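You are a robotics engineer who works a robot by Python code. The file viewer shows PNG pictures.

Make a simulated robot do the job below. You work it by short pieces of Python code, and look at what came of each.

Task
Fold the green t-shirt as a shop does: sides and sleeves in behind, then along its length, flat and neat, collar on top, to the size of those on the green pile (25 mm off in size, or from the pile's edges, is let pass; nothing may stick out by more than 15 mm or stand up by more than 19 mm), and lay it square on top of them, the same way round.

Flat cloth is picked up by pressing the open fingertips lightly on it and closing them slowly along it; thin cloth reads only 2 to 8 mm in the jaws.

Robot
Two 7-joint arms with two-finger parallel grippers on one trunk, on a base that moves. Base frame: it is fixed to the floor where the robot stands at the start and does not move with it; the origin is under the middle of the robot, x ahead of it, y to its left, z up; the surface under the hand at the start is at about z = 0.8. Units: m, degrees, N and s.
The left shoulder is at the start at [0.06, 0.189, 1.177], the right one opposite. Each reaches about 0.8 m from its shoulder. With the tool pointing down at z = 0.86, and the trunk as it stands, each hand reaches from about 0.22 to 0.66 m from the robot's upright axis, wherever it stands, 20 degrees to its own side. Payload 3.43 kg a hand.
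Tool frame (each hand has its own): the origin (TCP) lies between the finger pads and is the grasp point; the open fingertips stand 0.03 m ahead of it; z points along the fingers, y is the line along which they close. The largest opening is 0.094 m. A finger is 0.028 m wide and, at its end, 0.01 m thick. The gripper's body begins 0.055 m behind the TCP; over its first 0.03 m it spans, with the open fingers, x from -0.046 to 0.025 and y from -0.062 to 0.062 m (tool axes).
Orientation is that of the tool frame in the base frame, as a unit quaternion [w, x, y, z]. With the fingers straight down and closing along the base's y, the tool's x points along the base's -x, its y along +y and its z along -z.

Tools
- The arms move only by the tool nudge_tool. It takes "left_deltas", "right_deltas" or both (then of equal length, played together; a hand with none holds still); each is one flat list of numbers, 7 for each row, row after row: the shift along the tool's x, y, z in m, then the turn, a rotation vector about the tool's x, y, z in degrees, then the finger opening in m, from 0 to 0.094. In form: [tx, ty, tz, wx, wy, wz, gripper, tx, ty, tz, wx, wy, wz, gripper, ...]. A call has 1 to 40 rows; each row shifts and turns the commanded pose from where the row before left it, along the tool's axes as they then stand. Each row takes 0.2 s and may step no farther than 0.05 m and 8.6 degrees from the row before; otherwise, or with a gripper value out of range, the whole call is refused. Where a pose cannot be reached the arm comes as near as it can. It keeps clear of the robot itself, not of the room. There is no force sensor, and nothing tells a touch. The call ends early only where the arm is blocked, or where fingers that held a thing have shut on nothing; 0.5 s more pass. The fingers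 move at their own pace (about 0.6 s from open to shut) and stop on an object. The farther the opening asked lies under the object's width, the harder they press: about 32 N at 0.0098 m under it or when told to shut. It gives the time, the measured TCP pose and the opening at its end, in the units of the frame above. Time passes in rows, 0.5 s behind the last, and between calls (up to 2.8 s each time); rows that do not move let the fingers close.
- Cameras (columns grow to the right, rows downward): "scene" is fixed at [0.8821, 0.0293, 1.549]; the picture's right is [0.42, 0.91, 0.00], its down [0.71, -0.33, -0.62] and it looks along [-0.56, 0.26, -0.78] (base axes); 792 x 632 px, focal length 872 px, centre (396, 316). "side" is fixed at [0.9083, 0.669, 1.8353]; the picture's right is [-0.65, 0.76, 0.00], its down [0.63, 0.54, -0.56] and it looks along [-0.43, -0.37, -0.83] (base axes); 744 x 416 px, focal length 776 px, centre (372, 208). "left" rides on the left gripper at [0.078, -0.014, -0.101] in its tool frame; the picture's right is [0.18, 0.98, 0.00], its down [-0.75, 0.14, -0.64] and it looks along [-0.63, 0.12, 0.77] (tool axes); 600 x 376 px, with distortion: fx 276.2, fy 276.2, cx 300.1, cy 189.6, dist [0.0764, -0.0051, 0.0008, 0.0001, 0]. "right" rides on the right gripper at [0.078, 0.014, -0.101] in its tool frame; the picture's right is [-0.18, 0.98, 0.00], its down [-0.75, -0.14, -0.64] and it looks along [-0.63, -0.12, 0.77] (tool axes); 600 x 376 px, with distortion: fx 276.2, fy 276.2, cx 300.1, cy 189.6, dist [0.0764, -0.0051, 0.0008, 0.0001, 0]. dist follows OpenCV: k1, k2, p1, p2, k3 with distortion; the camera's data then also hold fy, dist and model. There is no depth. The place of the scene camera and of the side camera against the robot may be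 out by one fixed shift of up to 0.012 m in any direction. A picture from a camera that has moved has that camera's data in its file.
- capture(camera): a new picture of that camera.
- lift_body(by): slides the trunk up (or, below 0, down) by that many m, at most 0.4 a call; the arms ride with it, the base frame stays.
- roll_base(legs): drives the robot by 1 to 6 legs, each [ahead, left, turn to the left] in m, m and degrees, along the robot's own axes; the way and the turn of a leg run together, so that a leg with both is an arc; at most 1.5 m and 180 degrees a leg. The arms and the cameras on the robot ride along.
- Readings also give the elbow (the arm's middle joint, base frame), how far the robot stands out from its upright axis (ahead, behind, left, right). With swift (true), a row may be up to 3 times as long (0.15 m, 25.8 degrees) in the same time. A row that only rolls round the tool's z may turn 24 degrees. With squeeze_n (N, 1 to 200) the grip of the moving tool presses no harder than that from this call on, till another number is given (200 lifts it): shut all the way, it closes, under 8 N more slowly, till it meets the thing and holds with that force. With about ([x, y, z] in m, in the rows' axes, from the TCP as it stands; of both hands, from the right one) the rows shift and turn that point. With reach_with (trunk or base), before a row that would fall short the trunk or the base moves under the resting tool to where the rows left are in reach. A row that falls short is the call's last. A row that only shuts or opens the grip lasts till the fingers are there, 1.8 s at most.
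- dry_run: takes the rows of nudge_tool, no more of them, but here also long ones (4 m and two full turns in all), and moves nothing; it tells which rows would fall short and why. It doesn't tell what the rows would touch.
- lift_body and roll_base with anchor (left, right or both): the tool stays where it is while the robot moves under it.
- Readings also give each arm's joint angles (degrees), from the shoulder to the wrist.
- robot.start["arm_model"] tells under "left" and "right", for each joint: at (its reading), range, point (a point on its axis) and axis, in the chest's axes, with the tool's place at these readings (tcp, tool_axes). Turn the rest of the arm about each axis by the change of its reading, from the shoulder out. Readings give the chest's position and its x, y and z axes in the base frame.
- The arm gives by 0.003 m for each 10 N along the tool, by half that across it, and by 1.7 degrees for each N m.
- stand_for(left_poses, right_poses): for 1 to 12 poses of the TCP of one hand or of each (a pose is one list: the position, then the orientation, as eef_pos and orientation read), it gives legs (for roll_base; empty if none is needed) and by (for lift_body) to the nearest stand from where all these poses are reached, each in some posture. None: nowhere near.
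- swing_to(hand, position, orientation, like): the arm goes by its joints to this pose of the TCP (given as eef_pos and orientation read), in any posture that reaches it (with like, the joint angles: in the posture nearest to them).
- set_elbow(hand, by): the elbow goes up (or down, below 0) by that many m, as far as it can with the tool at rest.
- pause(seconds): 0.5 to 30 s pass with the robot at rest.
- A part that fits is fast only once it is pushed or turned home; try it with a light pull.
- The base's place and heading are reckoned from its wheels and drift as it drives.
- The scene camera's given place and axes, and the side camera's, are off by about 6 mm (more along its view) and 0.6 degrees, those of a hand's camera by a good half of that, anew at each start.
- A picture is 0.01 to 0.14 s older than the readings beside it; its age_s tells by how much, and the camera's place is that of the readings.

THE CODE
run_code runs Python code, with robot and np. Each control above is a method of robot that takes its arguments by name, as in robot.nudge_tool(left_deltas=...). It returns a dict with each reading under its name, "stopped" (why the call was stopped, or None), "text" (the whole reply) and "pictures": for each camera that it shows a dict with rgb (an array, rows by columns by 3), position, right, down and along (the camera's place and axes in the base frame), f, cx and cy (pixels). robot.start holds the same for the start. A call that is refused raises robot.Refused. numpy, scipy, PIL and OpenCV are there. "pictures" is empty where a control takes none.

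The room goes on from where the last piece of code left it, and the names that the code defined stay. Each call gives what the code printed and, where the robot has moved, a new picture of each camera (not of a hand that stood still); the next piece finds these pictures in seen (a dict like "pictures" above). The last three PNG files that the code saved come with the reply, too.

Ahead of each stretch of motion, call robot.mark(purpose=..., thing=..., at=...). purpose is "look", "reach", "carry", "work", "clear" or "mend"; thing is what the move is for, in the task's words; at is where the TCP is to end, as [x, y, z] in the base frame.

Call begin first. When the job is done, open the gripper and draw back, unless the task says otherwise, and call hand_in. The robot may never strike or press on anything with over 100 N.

Request:
begin()

```text
The code runs in /workdir/runs/start0.
time: 0.0
left_eef_pos: [0.3805, 0.4034, 1.1207]
left_orientation: [0.003, -0.001, 1.0, -0.001]
left_width: 0.094
left_joint angles: [33.9, 18.6, 4.3, 103.5, 0.3, 53.3, -34.0]
left_elbow: [0.18, 0.2691, 1.46]
right_eef_pos: [0.3447, 0.0358, 1.036]
right_orientation: [-0.004, 0.002, 1.0, -0.002]
right_width: 0.094
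right_joint angles: [-38.1, 17.4, 19.1, 105.8, 0.3, 38.1, 38.1]
right_elbow: [0.1938, -0.0838, 1.4352]
trunk travel left (down, up): [-0.749, 0.241]
robot x, y, heading: [-0.0016, 0.0011, 0.1]
stands out: [0.43, 0.23, 0.46, 0.28]
chest position: [0.0012, 0.0016, 1.1764]
chest axes: [[1.0, 0.0, -0.0012], [0.0, 1.0, -0.0012], [0.0012, 0.0012, 1.0]]
at 0 s; pictures: scene, right, left, side
```

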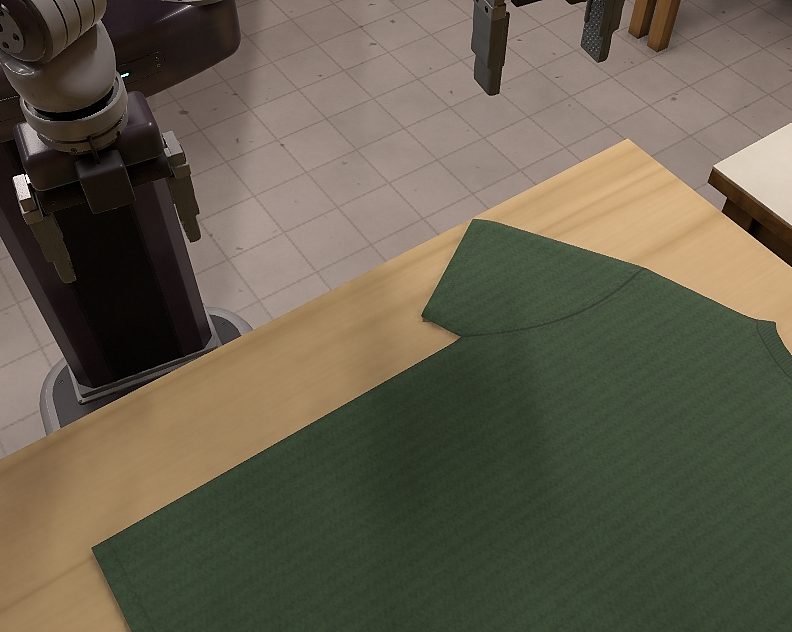

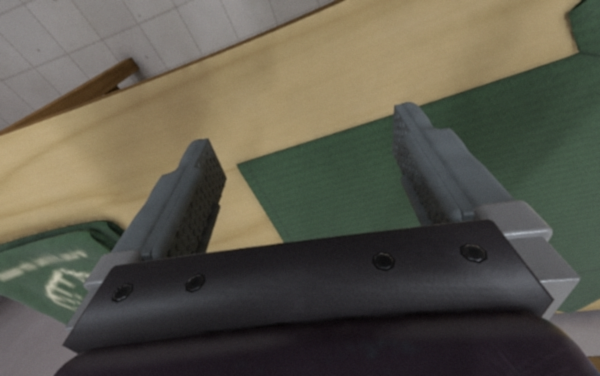

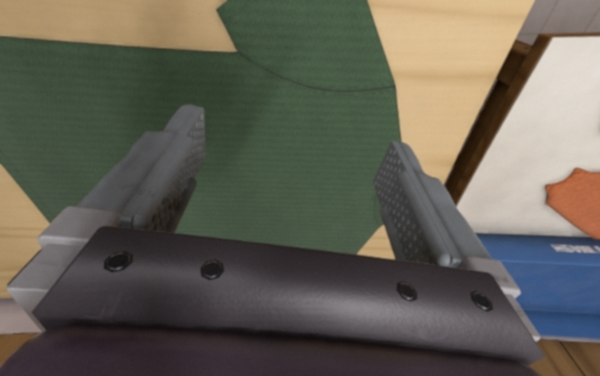

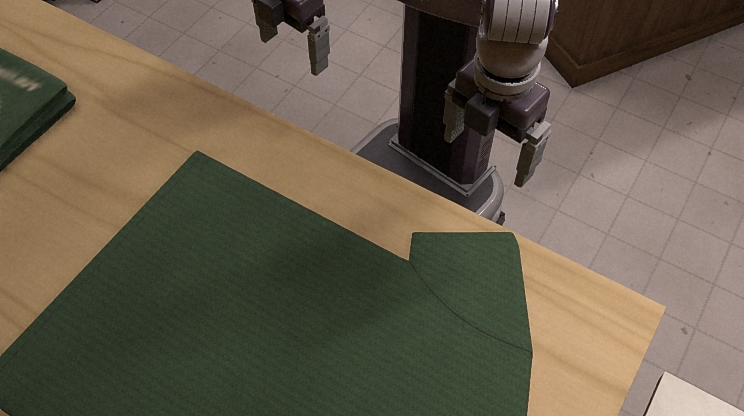

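```python
import cv2, json
from PIL import Image
S=robot.start
print(S.keys())
for k,p in S['pictures'].items():
    print(k,{a:(b if a!='rgb' else b.shape) for a,b in p.items()})
print(S['arm_model'])
print(S['text'])
```

```text
dict_keys(['stopped', 'text', 'time', 'left_eef_pos', 'left_orientation', 'left_width', 'left_joint angles', 'left_elbow', 'right_eef_pos', 'right_orientation', 'right_width', 'right_joint angles', 'right_elbow', 'trunk travel left (down, up)', 'robot x, y, heading', 'stands out', 'chest position', 'chest axes', 'pictures', 'arm_model'])
scene {'position': array([0.8821, 0.0293, 1.549 ]), 'right': array([0.4226, 0.9063, 0.    ]), 'down': array([ 0.7088, -0.3305, -0.6232]), 'along': array([-0.5648,  0.2634, -0.7821]), 'f': 871.8, 'cx': 396.0, 'cy': 316.0, 'age_s': 0.051, 'rgb': (632, 792, 3)}
right {'position': array([0.2688, 0.0508, 1.1382]), 'right': array([ 0.1875,  0.9822, -0.0049]), 'down': array([ 0.7584, -0.1416,  0.6362]), 'along': array([ 0.6242, -0.123 , -0.7715]), 'f': 276.2, 'cx': 300.1, 'cy': 189.6, 'fy': 276.2, 'dist': array([ 0.0764, -0.0051,  0.0008,  0.0001,  0.    ]), 'model': 'radial', 'age_s': 0.04, 'rgb': (376, 600, 3)}
left {'position': array([0.3015, 0.3891, 1.2215]), 'right': array([-0.1845,  0.9828, -0.0032]), 'down': array([0.7498, 0.1429, 0.6462]), 'along': array([ 0.6354,  0.1168, -0.7632]), 'f': 276.2, 'cx': 300.1, 'cy': 189.6, 'fy': 276.2, 'dist': array([ 0.0764, -0.0051,  0.0008,  0.0001,  0.    ]), 'model': 'radial', 'age_s': 0.055, 'rgb': (376, 600, 3)}
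side {'position': array([0.9083, 0.669 , 1.8353]), 'right': array([-0.6531,  0.7573,  0.    ]), 'down': array([ 0.6262,  0.54  , -0.5624]), 'along': array([-0.4259, -0.3673, -0.8269]), 'f': 776.3, 'cx': 372.0, 'cy': 208.0, 'age_s': 0.051, 'rgb': (416, 744, 3)}
{'left': {'at': [33.87, 18.65, 4.33, 103.49, 0.31, 53.26, -33.99], 'range': [[-129.0, 129.0], [-18.0, 155.0], [-26.0, 95.0], [2.0, 147.0], [-164.0, 164.0], [-115.0, 55.0], [-172.0, 172.0]], 'point': [[0.0587, 0.1875, -0.0993], [0.0586, 0.1874, 0.0007], [0.1006, 0.2155, 0.1512], [0.1784, 0.2677, 0.284], [0.2534, 0.318, 0.2606], [0.3763, 0.4006, 0.1515], [0.3768, 0.4006, 0.0815]], 'axis': [[-0.0012, -0.0012, 1.0], [-0.5573, 0.8303, 0.0003], [-0.5573, 0.8303, 0.0003], [-0.5573, 0.8303, 0.0003], [-0.6685, -0.4489, 0.593], [-0.5599, 0.8285, -0.004], [-0.0076, -0.0003, 1.0]], 'slides': [False, False, False, False, False, False, False], 'tcp': [0.3779, 0.4006, -0.0535], 'tool_axes': [[-1.0, -0.001, -0.0076], [-0.001, 1.0, 0.0003], [0.0076, 0.0003, -1.0]]}, 'right': {'at': [-38.14, 17.44, 19.11, 105.83, 0.31, 38.05, 38.07], 'range': [[-129.0, 129.0], [-18.0, 155.0], [-26.0, 95.0], [2.0, 147.0], [-164.0, 164.0], [-115.0, 55.0], [-172.0, 172.0]], 'point': [[0.0587, -0.1901, -0.0998], [0.0586, -0.1902, 0.0002], [0.0959, -0.161, 0.1518], [0.192, -0.0856, 0.2589], [0.2552, -0.0359, 0.2116], [0.3437, 0.0336, 0.0661], [0.3432, 0.0335, -0.0039]], 'axis': [[0.0012, 0.0012, -1.0], [-0.6176, 0.7865, 0.0002], [-0.6176, 0.7865, 0.0002], [-0.6176, 0.7865, 0.0002], [0.481, 0.3779, -0.7911], [-0.6142, 0.7891, 0.0035], [-0.0068, -0.0009, -1.0]], 'slides': [False, False, False, False, False, False, False], 'tcp': [0.3423, 0.0334, -0.1389], 'tool_axes': [[-1.0, 0.0031, 0.0068], [0.0031, 1.0, -0.0009], [-0.0068, -0.0009, -1.0]]}}
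time: 0.0
left_eef_pos: [0.3805, 0.4034, 1.1207]
left_orientation: [0.003, -0.001, 1.0, -0.001]
left_width: 0.094
left_joint angles: [33.9, 18.6, 4.3, 103.5, 0.3, 53.3, -34.0]
left_elbow: [0.18, 0.2691, 1.46]
right_eef_pos: [0.3447, 0.0358, 1.036]
right_orientation: [-0.004, 0.002, 1.0, -0.002]
right_width: 0.094
right_joint angles: [-38.1, 17.4, 19.1, 105.8, 0.3, 38.1, 38.1]
right_elbow: [0.1938, -0.0838, 1.4352]
trunk travel left (down, up): [-0.749, 0.241]
robot x, y, heading: [-0.0016, 0.0011, 0.1]
stands out: [0.43, 0.23, 0.46, 0.28]
chest position: [0.0012, 0.0016, 1.1764]
chest axes: [[1.0, 0.0, -0.0012], [0.0, 1.0, -0.0012], [0.0012, 0.0012, 1.0]]
at 0 s; pictures: none, as the robot has not moved
```

```python
from scipy.spatial.transform import Rotation as Rot
def proj(p,P):
    P=np.asarray(P,float); d=P-p['position']
    x=d@p['right']; y=d@p['down']; z=d@p['along']
    a=x/z; b=y/z
    if 'dist' in p:
        k1,k2,p1,p2,k3=p['dist']; r2=a*a+b*b
        rad=1+k1*r2+k2*r2*r2+k3*r2**3
        a,b=a*rad+2*p1*a*b+p2*(r2+2*a*a), b*rad+p1*(r2+2*b*b)+2*p2*a*b
        bad=(r2>4)
    else: bad=np.zeros_like(a,bool)
    u=p['f']*a+p['cx']; v=p.get('fy',p['f'])*b+p['cy']
    bad=bad|(z<=0)
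    u=np.where(bad,-1e4,u); v=np.where(bad,-1e4,v)
    return np.stack([u,v],-1)
def ray(p,uv):
    u,v=uv
    a=(u-p['cx'])/p['f']; b=(v-p['cy'])/p.get('fy',p['f'])
    if 'dist' in p:
        K=np.array([[p['f'],0,p['cx']],[0,p['fy'],p['cy']],[0,0,1]])
        a,b=cv2.undistortPoints(np.array([[[u,v]]],float),K,np.array(p['dist']))[0,0]
    d=a*p['right']+b*p['down']+p['along']
    return d/np.linalg.norm(d)
def hit(p,uv,z=0.8):
    d=ray(p,uv); t=(z-p['position'][2])/d[2]; return p['position']+t*d
def tri(ps,uvs):
    A=np.zeros((3,3));b=np.zeros(3)
    for p,uv in zip(ps,uvs):
        d=ray(p,uv); M=np.eye(3)-np.outer(d,d); A+=M; b+=M@p['position']
    X=np.linalg.solve(A,b)
    return X,[np.round(proj(p,X)-uv,1) for p,uv in zip(ps,uvs)]
def top(p,z=0.8,xr=(0.1,1.2),yr=(-0.8,0.8),res=0.0015,grid=0.1):
    xs=np.arange(xr[1],xr[0],-res); ys=np.arange(yr[1],yr[0],-res)
    X,Y=np.meshgrid(xs,ys,indexing='ij')
    uv=proj(p,np.stack([X,Y,np.full_like(X,z)],-1)).astype(np.float32)
    im=cv2.remap(np.ascontiguousarray(p['rgb']),uv[...,0],uv[...,1],cv2.INTER_CUBIC)
    if grid:
        ov=im.copy()
        for x in np.arange(np.ceil(xr[0]/grid)*grid,xr[1],grid):
            r=int(round((xr[1]-x)/res)); cv2.line(ov,(0,r),(im.shape[1],r),(255,255,255),1); cv2.putText(im,'%.2f'%x,(2,r-2),0,0.4,(255,255,0),1);cv2.putText(ov,'%.2f'%x,(2,r-2),0,0.4,(255,255,0),1)
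        for y in np.arange(np.ceil(yr[0]/grid)*grid,yr[1],grid):
            c=int(round((yr[1]-y)/res)); cv2.line(ov,(c,0),(c,im.shape[0]),(255,255,255),1); cv2.putText(im,'%.2f'%y,(c+2,12),0,0.4,(255,255,0),1);cv2.putText(ov,'%.2f'%y,(c+2,12),0,0.4,(255,255,0),1)
        im=cv2.addWeighted(im,0.75,ov,0.25,0)
    return im
def save(n,im): Image.fromarray(im).save(n+'.png')
P0=S['pictures']
save('a',np.vstack([top(P0['scene'],res=0.002),top(P0['side'],res=0.002)]))
save('b',np.vstack([top(P0['right'],res=0.002),top(P0['left'],res=0.002)]))
print(tri([P0['scene'],P0['side']],[(92,548),(197,151)]))
print(tri([P0['scene'],P0['side']],[(628,139),(665,308)]))
print(tri([P0['scene'],P0['side']],[(646,267),(532,351)]))
print(tri([P0['scene'],P0['side']],[(461,336),(409,262)]))
print(tri([P0['scene'],P0['side'],P0['right']],[(92,548),(197,151),(237,164)]))
```

```text
(array([ 0.48599671, -0.07717015,  0.82363232]), [array([2.5, 3.9]), array([ 1. , -2.2])])
(array([0.23855267, 0.65391022, 0.83068466]), [array([3.3, 5.1]), array([ 1.9, -4.9])])
(array([0.42418326, 0.54767597, 0.83343494]), [array([2.3, 3.4]), array([ 1.3, -2.9])])
(array([0.41860519, 0.32379377, 0.82382998]), [array([3.3, 5.1]), array([ 1.7, -3.8])])
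(array([ 0.47689315, -0.08369141,  0.806648  ]), [array([-2. ,  5.9]), array([ 4.3, -1.1]), array([0. , 2.1])])
at 0 s; pictures: a.png, b.png
```

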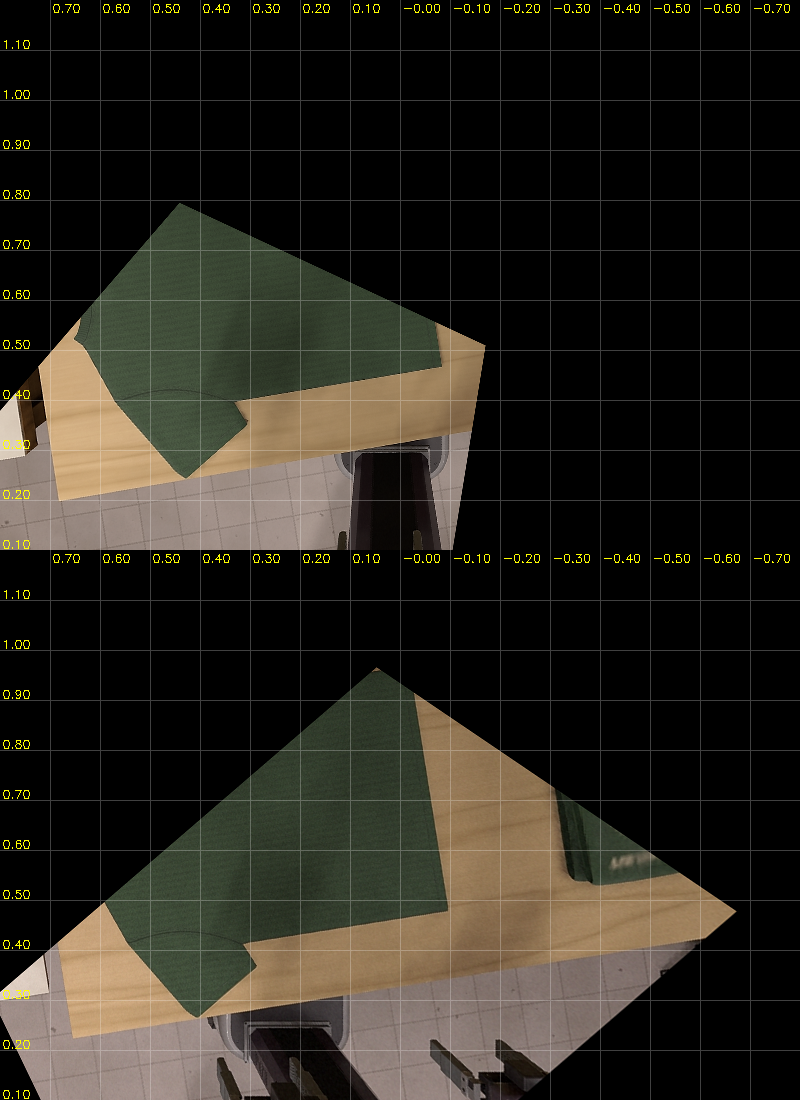

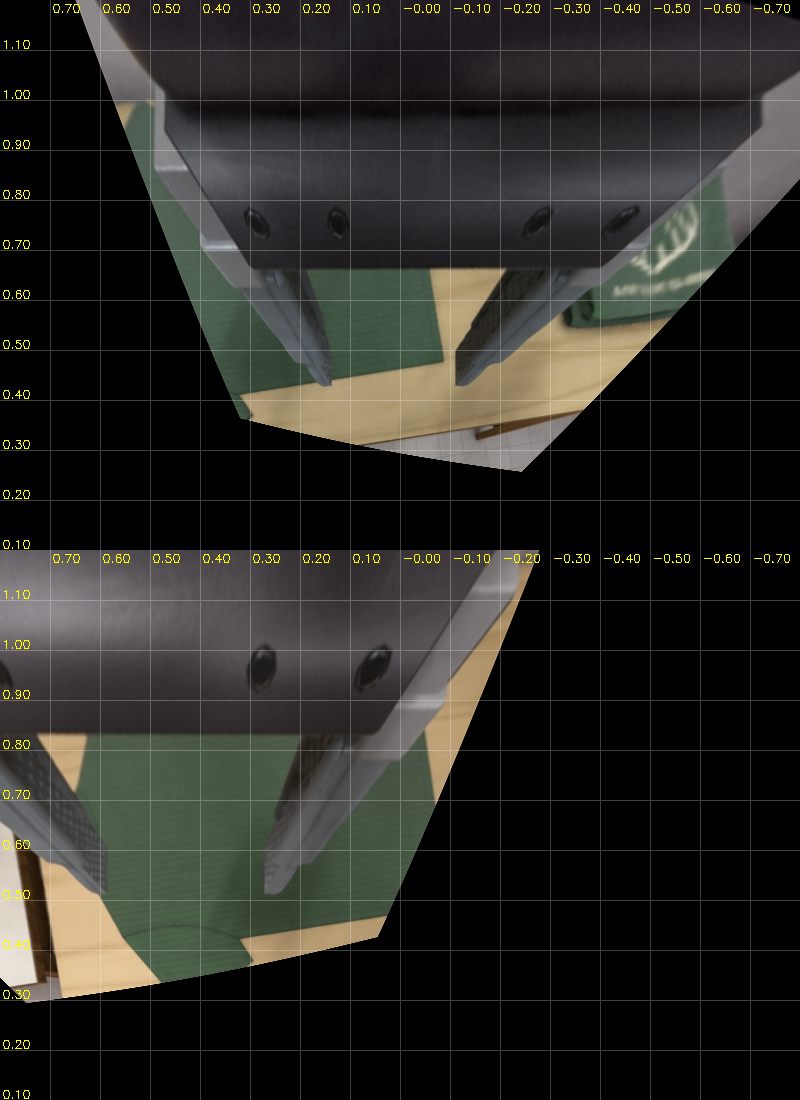

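```python
def crop(p,u0,v0,u1,v1,s=4):
    im=p['rgb'][v0:v1,u0:u1]
    return cv2.resize(im,None,fx=s,fy=s,interpolation=cv2.INTER_CUBIC)
def gam(im,g=0.6): return (255*(im/255.)**g).astype(np.uint8)
save('a',gam(crop(P0['side'],0,20,120,190,5)))
save('b',gam(crop(P0['right'],0,190,160,376,5)))
save('c',gam(P0['scene']['rgb']))
print([m for m in dir(robot) if not m.startswith('_')])
```

```text
['Refused', 'start']
at 0 s; pictures: a.png, b.png, c.png
```

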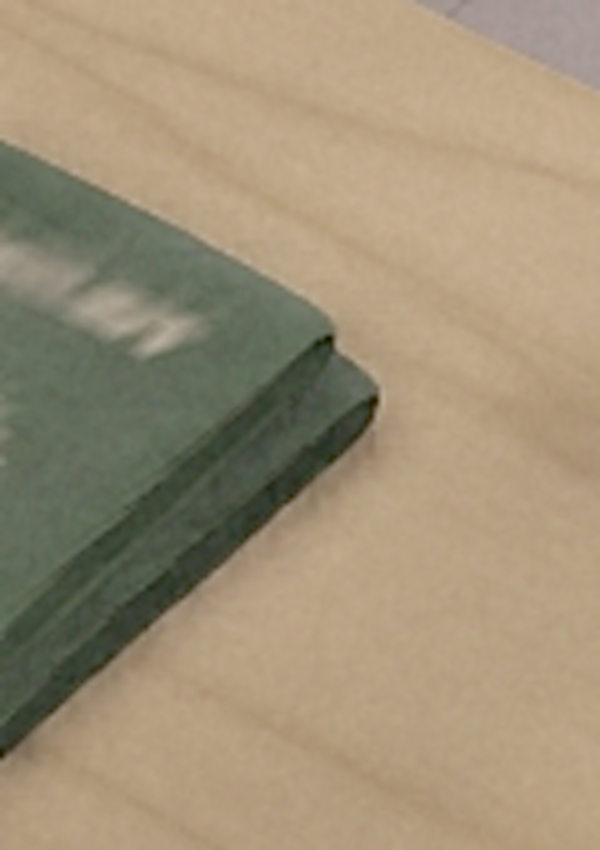

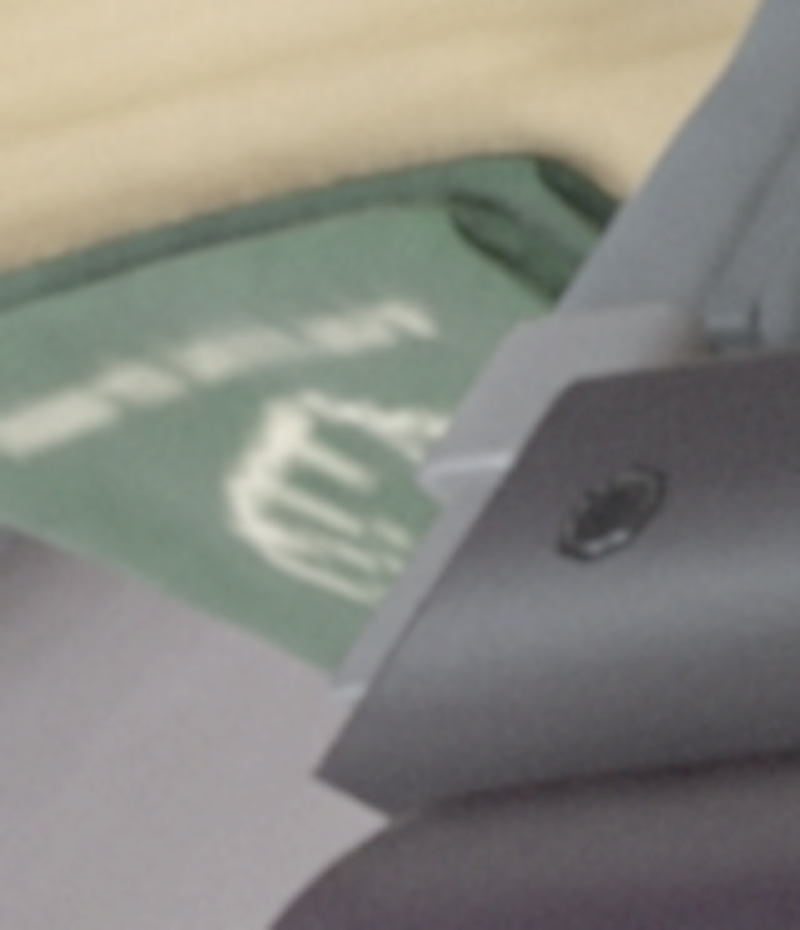

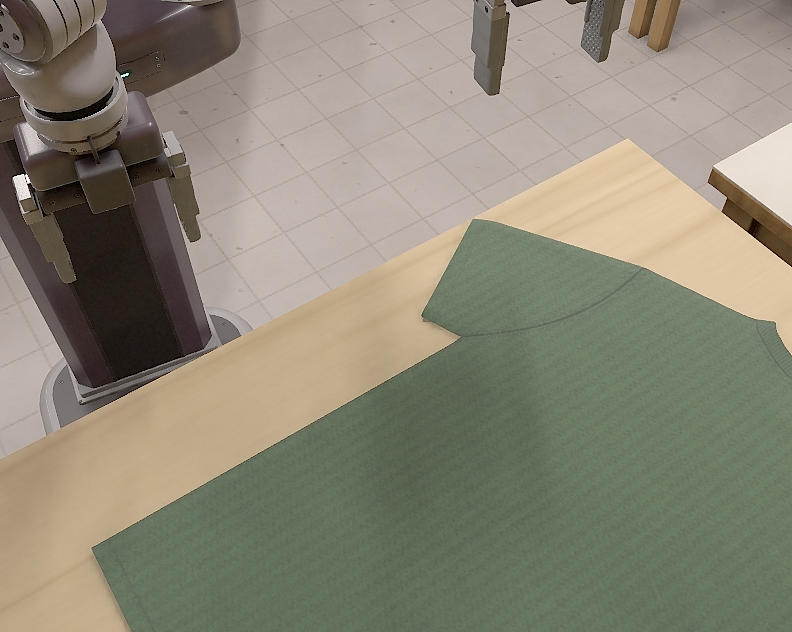

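```python
from scipy.spatial.transform import Slerp
R0=Rot.from_matrix(np.array([[-1,0,0],[0,1,0],[0,0,-1.]]))
def ori(yaw=0,pitch=0,roll=0,spin=0):
    # pitch>0: fingers lean ahead; roll>0: fingers lean to the left; spin about own axis (ccw seen from above)
    return Rot.from_euler('z',yaw,degrees=True)*Rot.from_euler('y',-pitch,degrees=True)*Rot.from_euler('x',roll,degrees=True)*Rot.from_euler('z',spin,degrees=True)*R0
def q2R(q): return Rot.from_quat([q[1],q[2],q[3],q[0]])
def R2q(R): q=R.as_quat(); return [q[3],q[0],q[1],q[2]]
last=S
CMD={}
def sync(r,hands=('left','right')):
    for h in hands:
        g=CMD[h][2] if h in CMD else 0.094
        CMD[h]=(np.array(r[h+'_eef_pos'],float),q2R(r[h+'_orientation']),g)
sync(S)
def rows_from(h,poses):
    p,R,g=CMD[h]; out=[]
    for (p2,R2,g2) in poses:
        t=R.inv().apply(np.asarray(p2)-p); w=(R.inv()*R2).as_rotvec(degrees=True)
        out+=list(t)+list(w)+[float(np.clip(g2,0,0.094))]
        p,R=np.asarray(p2,float),R2
    return [float(x) for x in out]
def seg(a,b,n,ease=True):
    sl=Slerp([0,1],Rot.concatenate([a[1],b[1]])); out=[]
    for i in range(1,n+1):
        s=i/n
        if ease: s=0.5*s+0.5*(0.5-0.5*np.cos(np.pi*s))
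        out.append((np.asarray(a[0])*(1-s)+np.asarray(b[0])*s, sl(s), a[2]*(1-s)+b[2]*s))
    return out
def nrows(a,b,v=0.035,w=6):
    return int(max(1,np.ceil(np.linalg.norm(np.asarray(a[0])-b[0])/v),np.ceil(np.degrees((a[1].inv()*b[1]).magnitude())/w)))
def report(r):
    print('t',r['time'],'stopped',r['stopped'],'base',r['robot x, y, heading'],'chest',r['chest position'])
    for h in ('left','right'):
        p=np.array(r[h+'_eef_pos']); e=p-CMD[h][0]; a=np.degrees((q2R(r[h+'_orientation']).inv()*CMD[h][1]).magnitude())
        print(' ',h,p,'err mm',np.round(e*1000,1),'ang %.1f'%a,'w',r[h+'_width'],'j',r[h+'_joint angles'])
def go(L=None,Rr=None,dry=False,**kw):
    global last
    args={}
    if L: args['left_deltas']=rows_from('left',L)
    if Rr: args['right_deltas']=rows_from('right',Rr)
    if dry:
        r=robot.dry_run(**args); print(r['text']); return r
    r=robot.nudge_tool(**args,**kw)
    if L: CMD['left']=(np.asarray(L[-1][0],float),L[-1][1],L[-1][2])
    if Rr: CMD['right']=(np.asarray(Rr[-1][0],float),Rr[-1][1],Rr[-1][2])
    last=r; report(r)
    if r['stopped']: print(r['text'])
    return r
# own arm model
AM=S['arm_model']
def fk(h,q):
    m=AM[h]; R=np.eye(3); t=np.zeros(3); pts=[]
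    for i in range(7):
        a=np.array(m['axis'][i]);a=a/np.linalg.norm(a); p=np.array(m['point'][i])
        pts.append(R@p+t)
        Ri=Rot.from_rotvec(a*np.radians(q[i]-m['at'][i])).as_matrix()
        t=t+R@(p-Ri@p); R=R@Ri
    return R@np.array(m['tcp'])+t, R@np.array(m['tool_axes']).T, np.array(pts)
print(fk('left',AM['left']['at'])[:2])
tl=(np.array([0.48,0.42,1.27]),ori(9,28),0.094)
tr=(np.array([0.50,-0.42,1.22]),ori(9,15),0.094)
n=max(nrows(CMD['left'],tl),nrows(CMD['right'],tr))
r=go(seg(CMD['left'],tl,n),seg(CMD['right'],tr,n),dry=True); print(r.keys())
```

```text
(array([ 0.3779,  0.4006, -0.0535]), array([[-1.0e+00, -1.0e-03,  7.6e-03],
       [-1.0e-03,  1.0e+00,  3.0e-04],
       [-7.6e-03,  3.0e-04, -1.0e+00]]))
right hand would fall short: row 12, 13, 14, 15 (row 12: joint 6 at its end (1 is at the shoulder); short by 0.021 m and 1.0 degrees; the last pose is in reach with the trunk moved by 0.1 m; with reach_with the robot looks for a place from which the rows are in reach)
dict_keys(['stopped', 'text', 'right hand would fall short', 'pictures'])
at 0 s; pictures: scene, side
```

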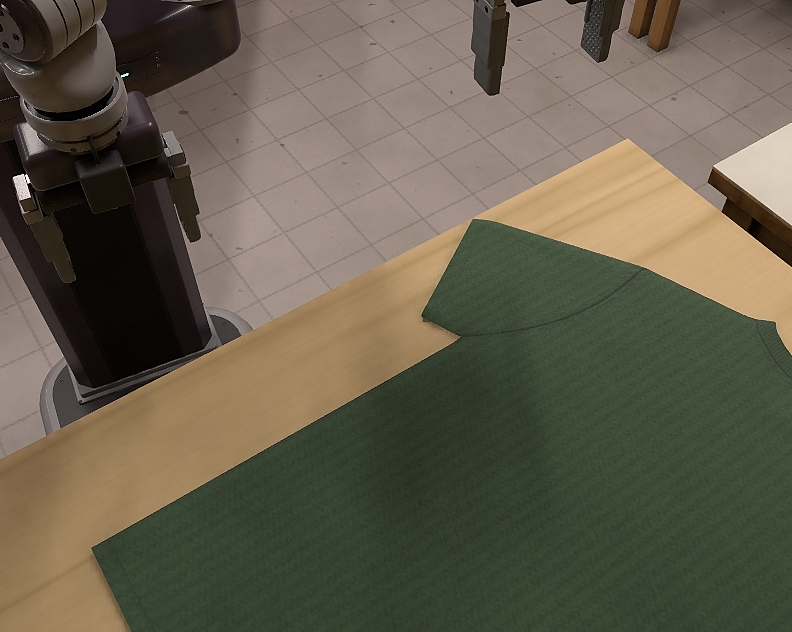

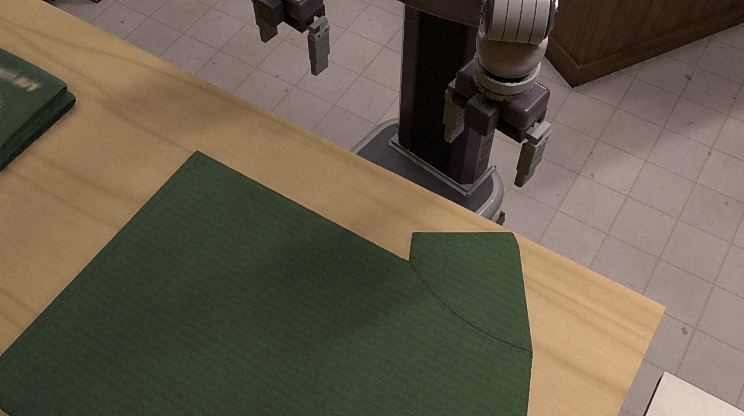

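```python
CAMT={}
for h in ('left','right'):
    p=P0[h]; R=q2R(S[h+'_orientation']); 
    CAMT[h]={k:R.inv().apply(p[k]) for k in('right','down','along')}
    CAMT[h]['position']=R.inv().apply(p['position']-np.array(S[h+'_eef_pos']))
print(CAMT)
def vcam(h,pos,R):
    c=dict(P0[h])
    for k in('right','down','along'): c[k]=R.apply(CAMT[h][k])
    c['position']=np.asarray(pos)+R.apply(CAMT[h]['position']); return c
def preview(h,pos,R,polys):
    c=vcam(h,pos,R); im=(P0[h]['rgb']*0.6).astype(np.uint8)
    for P in polys:
        uv=proj(c,np.array(P)); cv2.polylines(im,[uv.astype(np.int32)],True,(255,255,0),1)
    return im
pile=[(0.55,-0.33,0.84),(0.6,-0.62,0.84),(0.95,-0.57,0.84),(0.9,-0.28,0.84)]
shirt=[(0.475,-0.085,.8),(0.41,0.32,.8),(0.36,0.30,.8),(0.255,0.42,.8),(0.41,0.56,.8),(0.53,0.64,.8),(0.72,0.67,.8),(0.86,0.63,.8),(1.05,0.55,.8),(0.97,0.40,.8),(0.91,0.40,.8),(0.975,0,.8)]
tl=(np.array([0.52,0.40,1.30]),ori(9,30),0.094)
tr=(np.array([0.55,-0.47,1.18]),ori(9,14),0.094)
save('a',np.vstack([preview('left',tl[0],tl[1],[shirt]),preview('right',tr[0],tr[1],[pile])]))
n=max(nrows(CMD['left'],tl),nrows(CMD['right'],tr))
r=go(seg(CMD['left'],tl,n),seg(CMD['right'],tr,n),dry=True)
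```

```text
{'left': {'right': array([1.82544028e-01, 9.83170377e-01, 1.32897538e-04]), 'down': array([-0.75394752,  0.14010808, -0.64197177]), 'along': array([-0.63104397,  0.11706352,  0.76676547]), 'position': array([ 0.07842251, -0.01434462, -0.10124362])}, 'right': {'right': array([-1.83587240e-01,  9.82950945e-01, -5.14650848e-04]), 'down': array([-0.75385393, -0.14113126, -0.64168355]), 'along': array([-0.63083467, -0.11741301,  0.76696069]), 'position': array([ 0.07677397,  0.01428696, -0.10164788])}}
left hand would fall short: row 8, 11 (row 8: joint 6 at its end (1 is at the shoulder); short by 0.018 m and 2.0 degrees; the last pose is in reach with the trunk moved by 0.05 m; with reach_with the robot looks for a place from which the rows are in reach)
right hand would fall short: row 13, 14, 15, 16, 17 (row 13: joint 6 at its end (1 is at the shoulder); short by 0.013 m and 0.0 degrees; the last pose is in reach with the trunk moved by 0.15 m; with reach_with the robot looks for a place from which the rows are in reach)
at 0 s; pictures: scene, side, a.png
```

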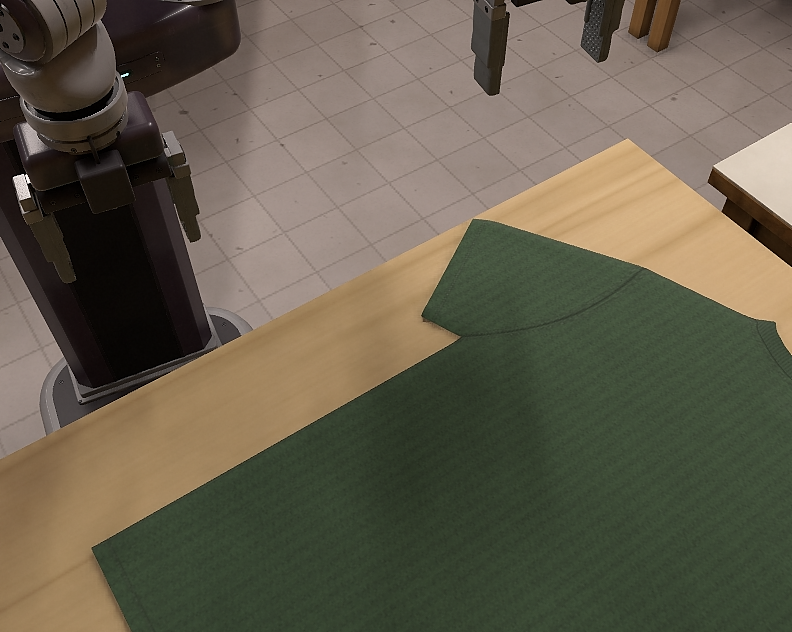

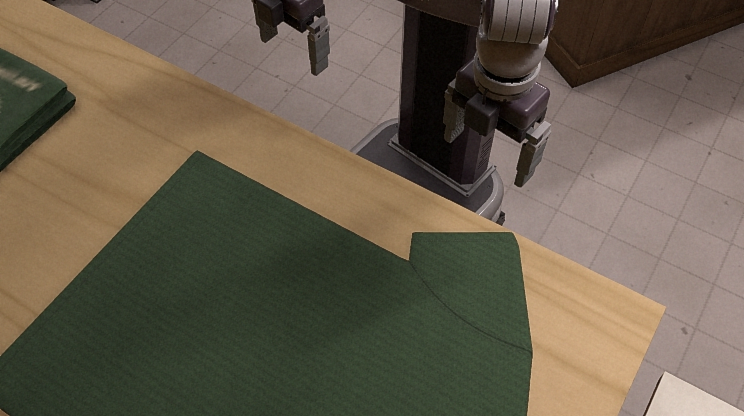

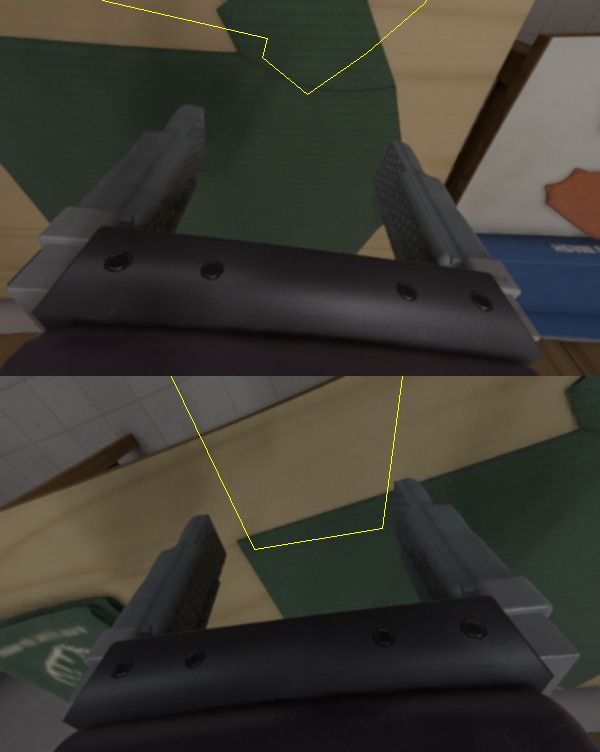

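```python
tl=(np.array([0.42,0.43,1.22]),ori(9,19),0.094)
tr=(np.array([0.44,-0.47,1.12]),ori(9,8),0.094)
save('a',np.vstack([preview('left',tl[0],tl[1],[shirt]),preview('right',tr[0],tr[1],[pile])]))
n=max(nrows(CMD['left'],tl),nrows(CMD['right'],tr))
r=go(seg(CMD['left'],tl,n),seg(CMD['right'],tr,n),dry=True)
```

```text
every row is in reach
at 0 s; pictures: scene, side, a.png
```

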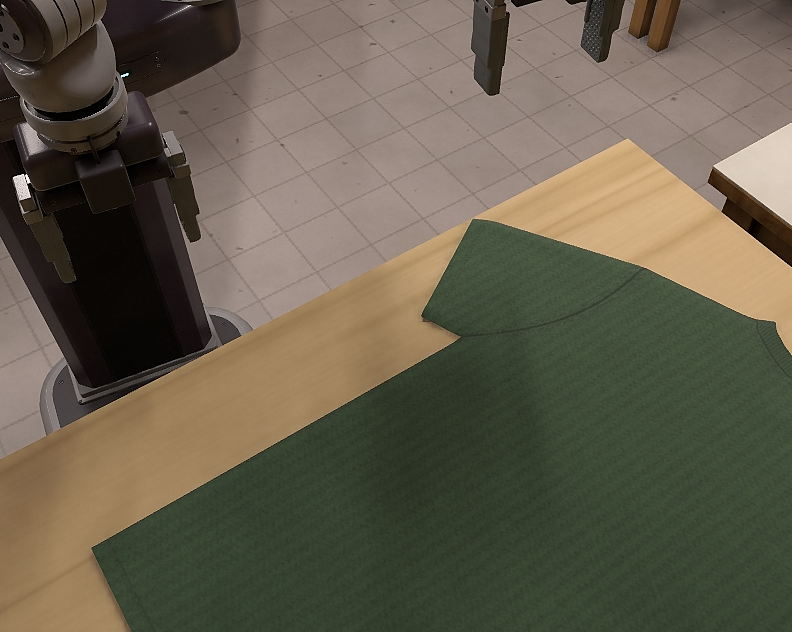

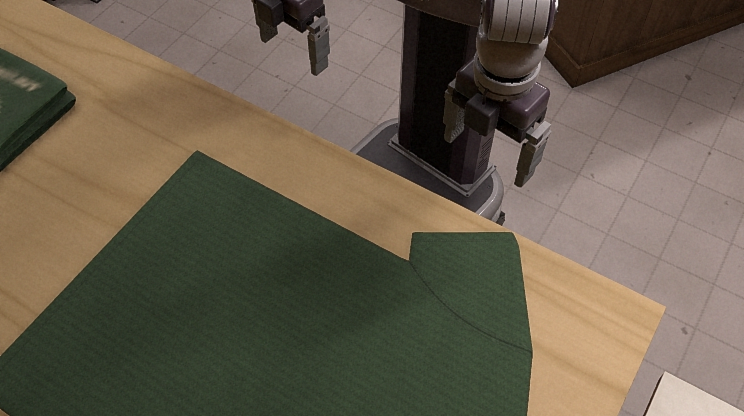

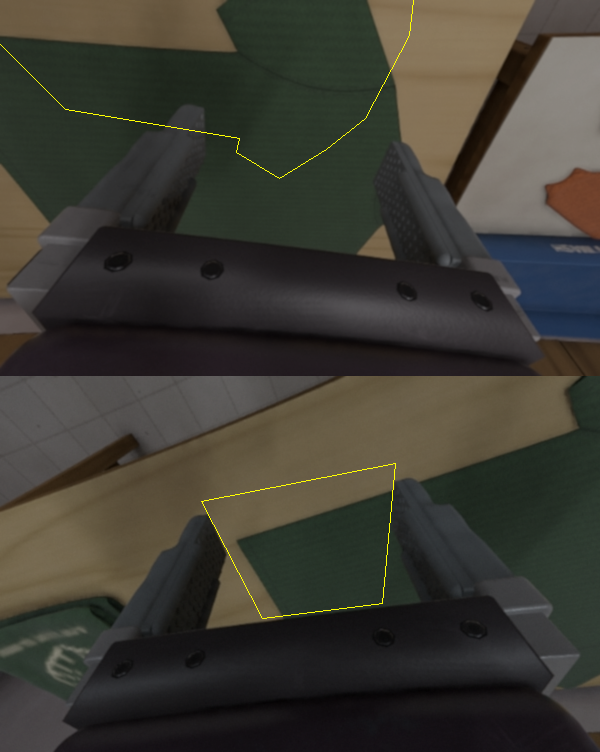

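```python
tl=(np.array([0.42,0.43,1.21]),ori(9,18),0.094)
tr=(np.array([0.46,-0.47,1.13]),ori(9,12),0.094)
n=max(nrows(CMD['left'],tl),nrows(CMD['right'],tr))
robot.mark(purpose='look',thing='green pile and the green t-shirt',at=list(map(float,tr[0])))
r=go(seg(CMD['left'],tl,n),seg(CMD['right'],tr,n))
print(r['pictures'].keys())
```

```text
t 4.5 stopped None base [-0.0016, 0.0011, 0.1] chest [0.0015, -0.0002, 1.1777]
  left [0.4192 0.4285 1.2108] err mm [-0.8 -1.5  0.8] ang 0.3 w 0.094 j [37.9, 11.2, 5.8, 94.9, 10.6, 52.7, -34.4]
  right [ 0.4599 -0.4707  1.1302] err mm [-0.1 -0.7  0.2] ang 0.2 w 0.094 j [39.0, 33.4, -0.7, 84.6, 10.9, 55.1, -53.7]
dict_keys([])
at 4 s; pictures: scene, right, left, side
```

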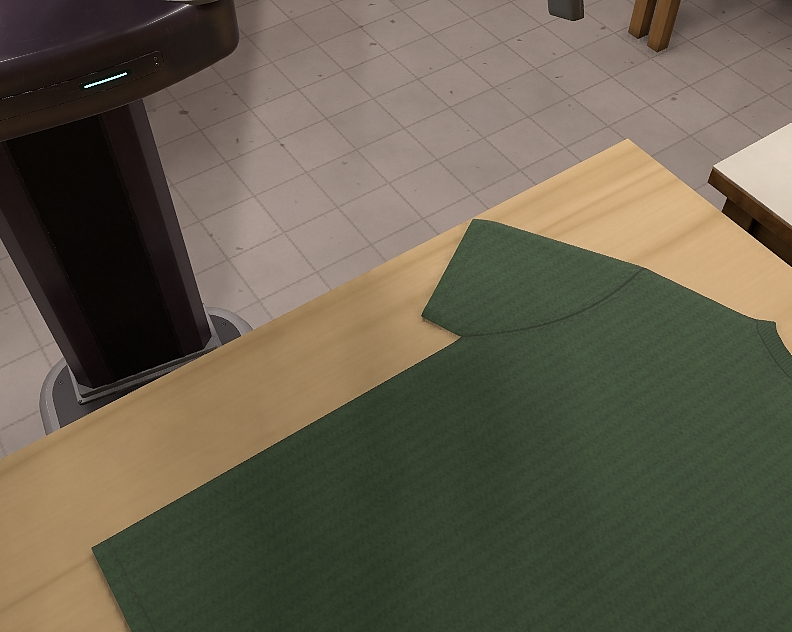

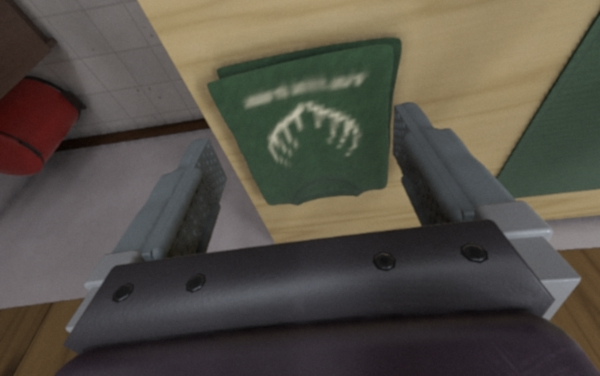

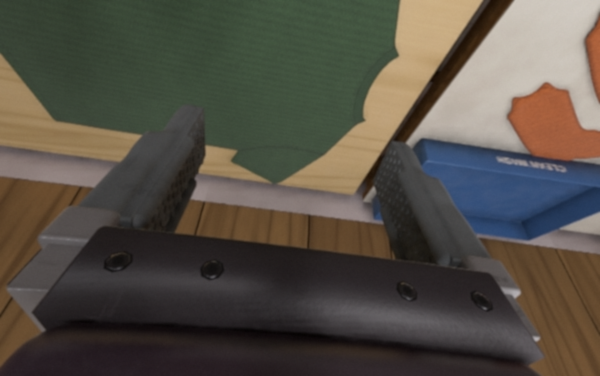

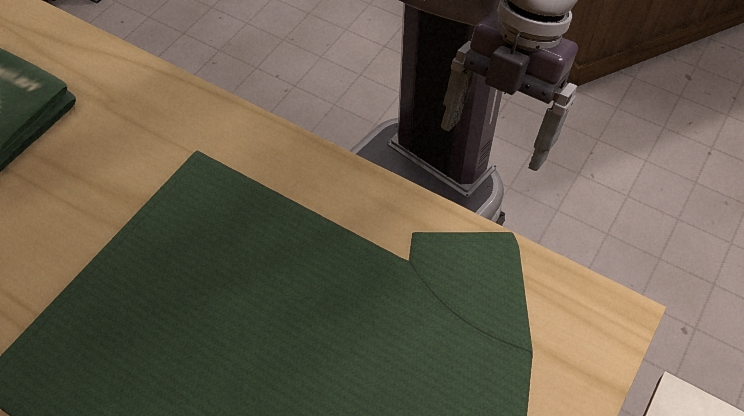

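```python
P1={k:dict(v) for k,v in seen.items()}
save('a',gam(crop(P1['right'],190,20,420,230,4)))
save('b',gam(top(P1['right'],z=0.83,xr=(0.4,1.2),yr=(-0.75,0.1),res=0.001,grid=0.05),0.8))
save('c',gam(top(P1['left'],z=0.802,xr=(0.4,1.25),yr=(-0.15,0.85),res=0.001,grid=0.05),0.8))
```

```text
at 4 s; pictures: a.png, b.png, c.png
```

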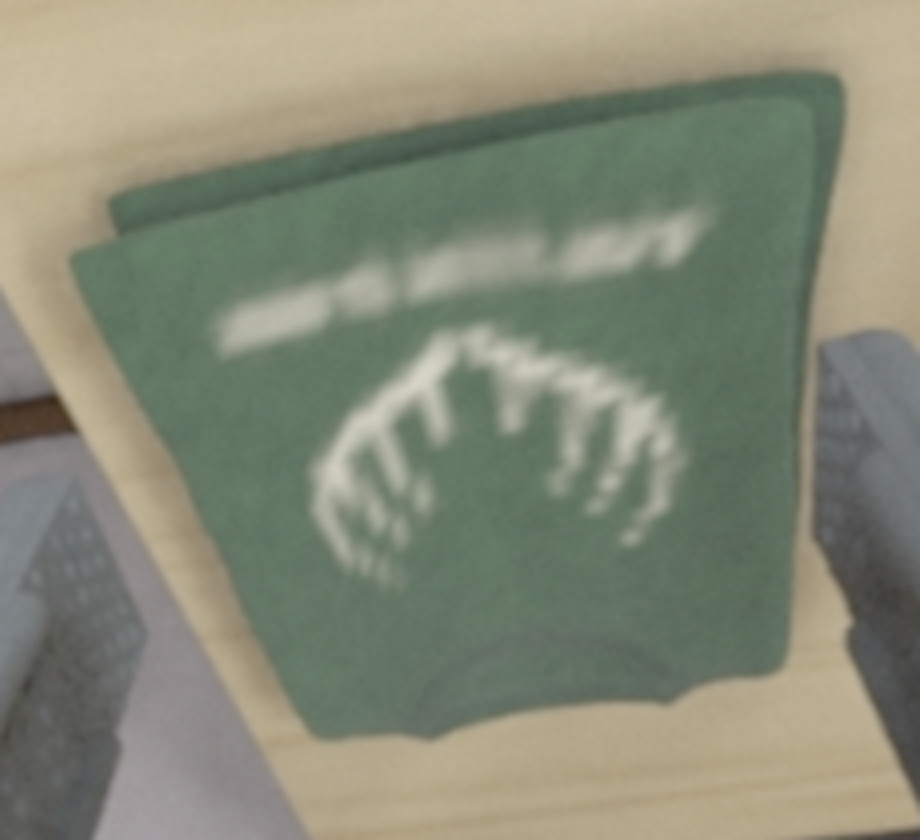

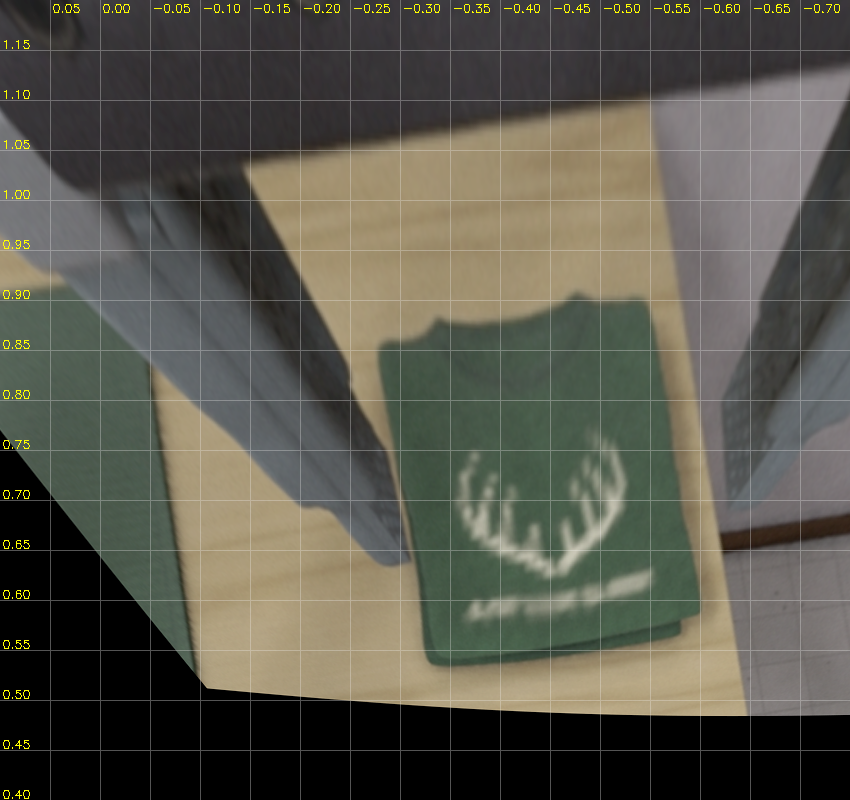

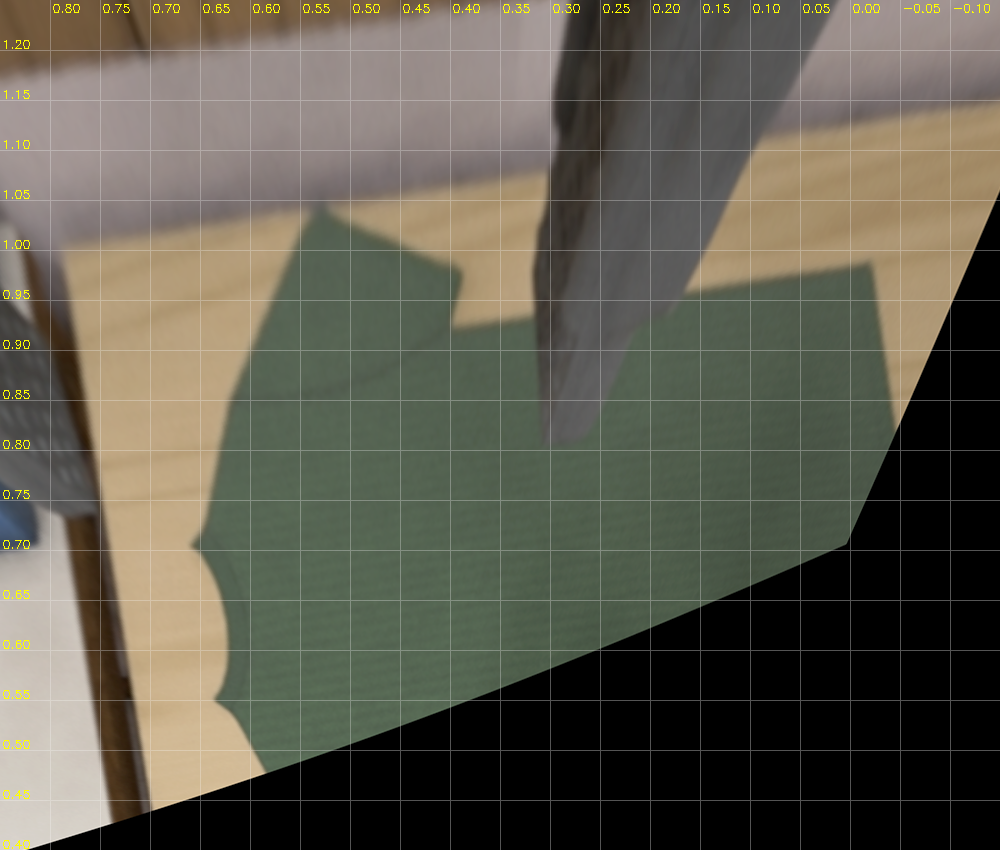

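```python
def tiles(items,r=16,s=8,cols=4):
    T=[]
    for p,(u,v),name in items:
        im=np.pad(p['rgb'],((r,r),(r,r),(0,0)))
        u0=int(round(u)); v0=int(round(v))
        t=gam(cv2.resize(im[v0:v0+2*r+1,u0:u0+2*r+1],None,fx=s,fy=s,interpolation=cv2.INTER_CUBIC),0.7)
        c=(int((u-u0+r+0.5)*s),int((v-v0+r+0.5)*s))
        cv2.circle(t,c,2,(255,0,0),-1); cv2.putText(t,'%s %.1f,%.1f'%(name,u,v),(3,14),0,0.45,(255,255,0),1)
        T.append(np.pad(t,((1,1),(1,1),(0,0))))
    while len(T)%cols: T.append(T[0]*0)
    return np.vstack([np.hstack(T[i:i+cols]) for i in range(0,len(T),cols)])
C={'sc':P0['scene'],'si':P0['side'],'l0':P0['left'],'r0':P0['right'],'l1':P1['left'],'r1':P1['right']}
OBS={'hemN':{'sc':(92,548),'si':(197,151),'r0':(237,164)},
'pitN':{'sc':(461,336),'si':(409,262),'l0':(237,51),'r0':(579,52)},
'cuffN':{'sc':(422,317),'si':(412,233),'l0':(218,9),'r0':(566,14)},
'shN':{'sc':(646,267),'si':(532,351),'l0':(396,87)},
'tab':{'sc':(628,139),'si':(665,308)},
'colN':{'sc':(775,322),'l1':(398,55)},
'tipN':{'sc':(474,219),'si':(514,233)}}
save('a',tiles([(C[c],uv,k+' '+c) for k,o in OBS.items() for c,uv in o.items()],cols=4))
items=[]
for h in('left','right'):
    R=q2R(S[h+'_orientation'])
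    for sg in(-1,1):
        X=np.array(S[h+'_eef_pos'])+R.apply([0,sg*0.052,0.03])
        for c in('sc','si'): items.append((C[c],tuple(proj(C[c],X)),h+c+str(sg)))
save('b',tiles(items,r=24,s=6))
```

```text
at 4 s; pictures: a.png, b.png
```

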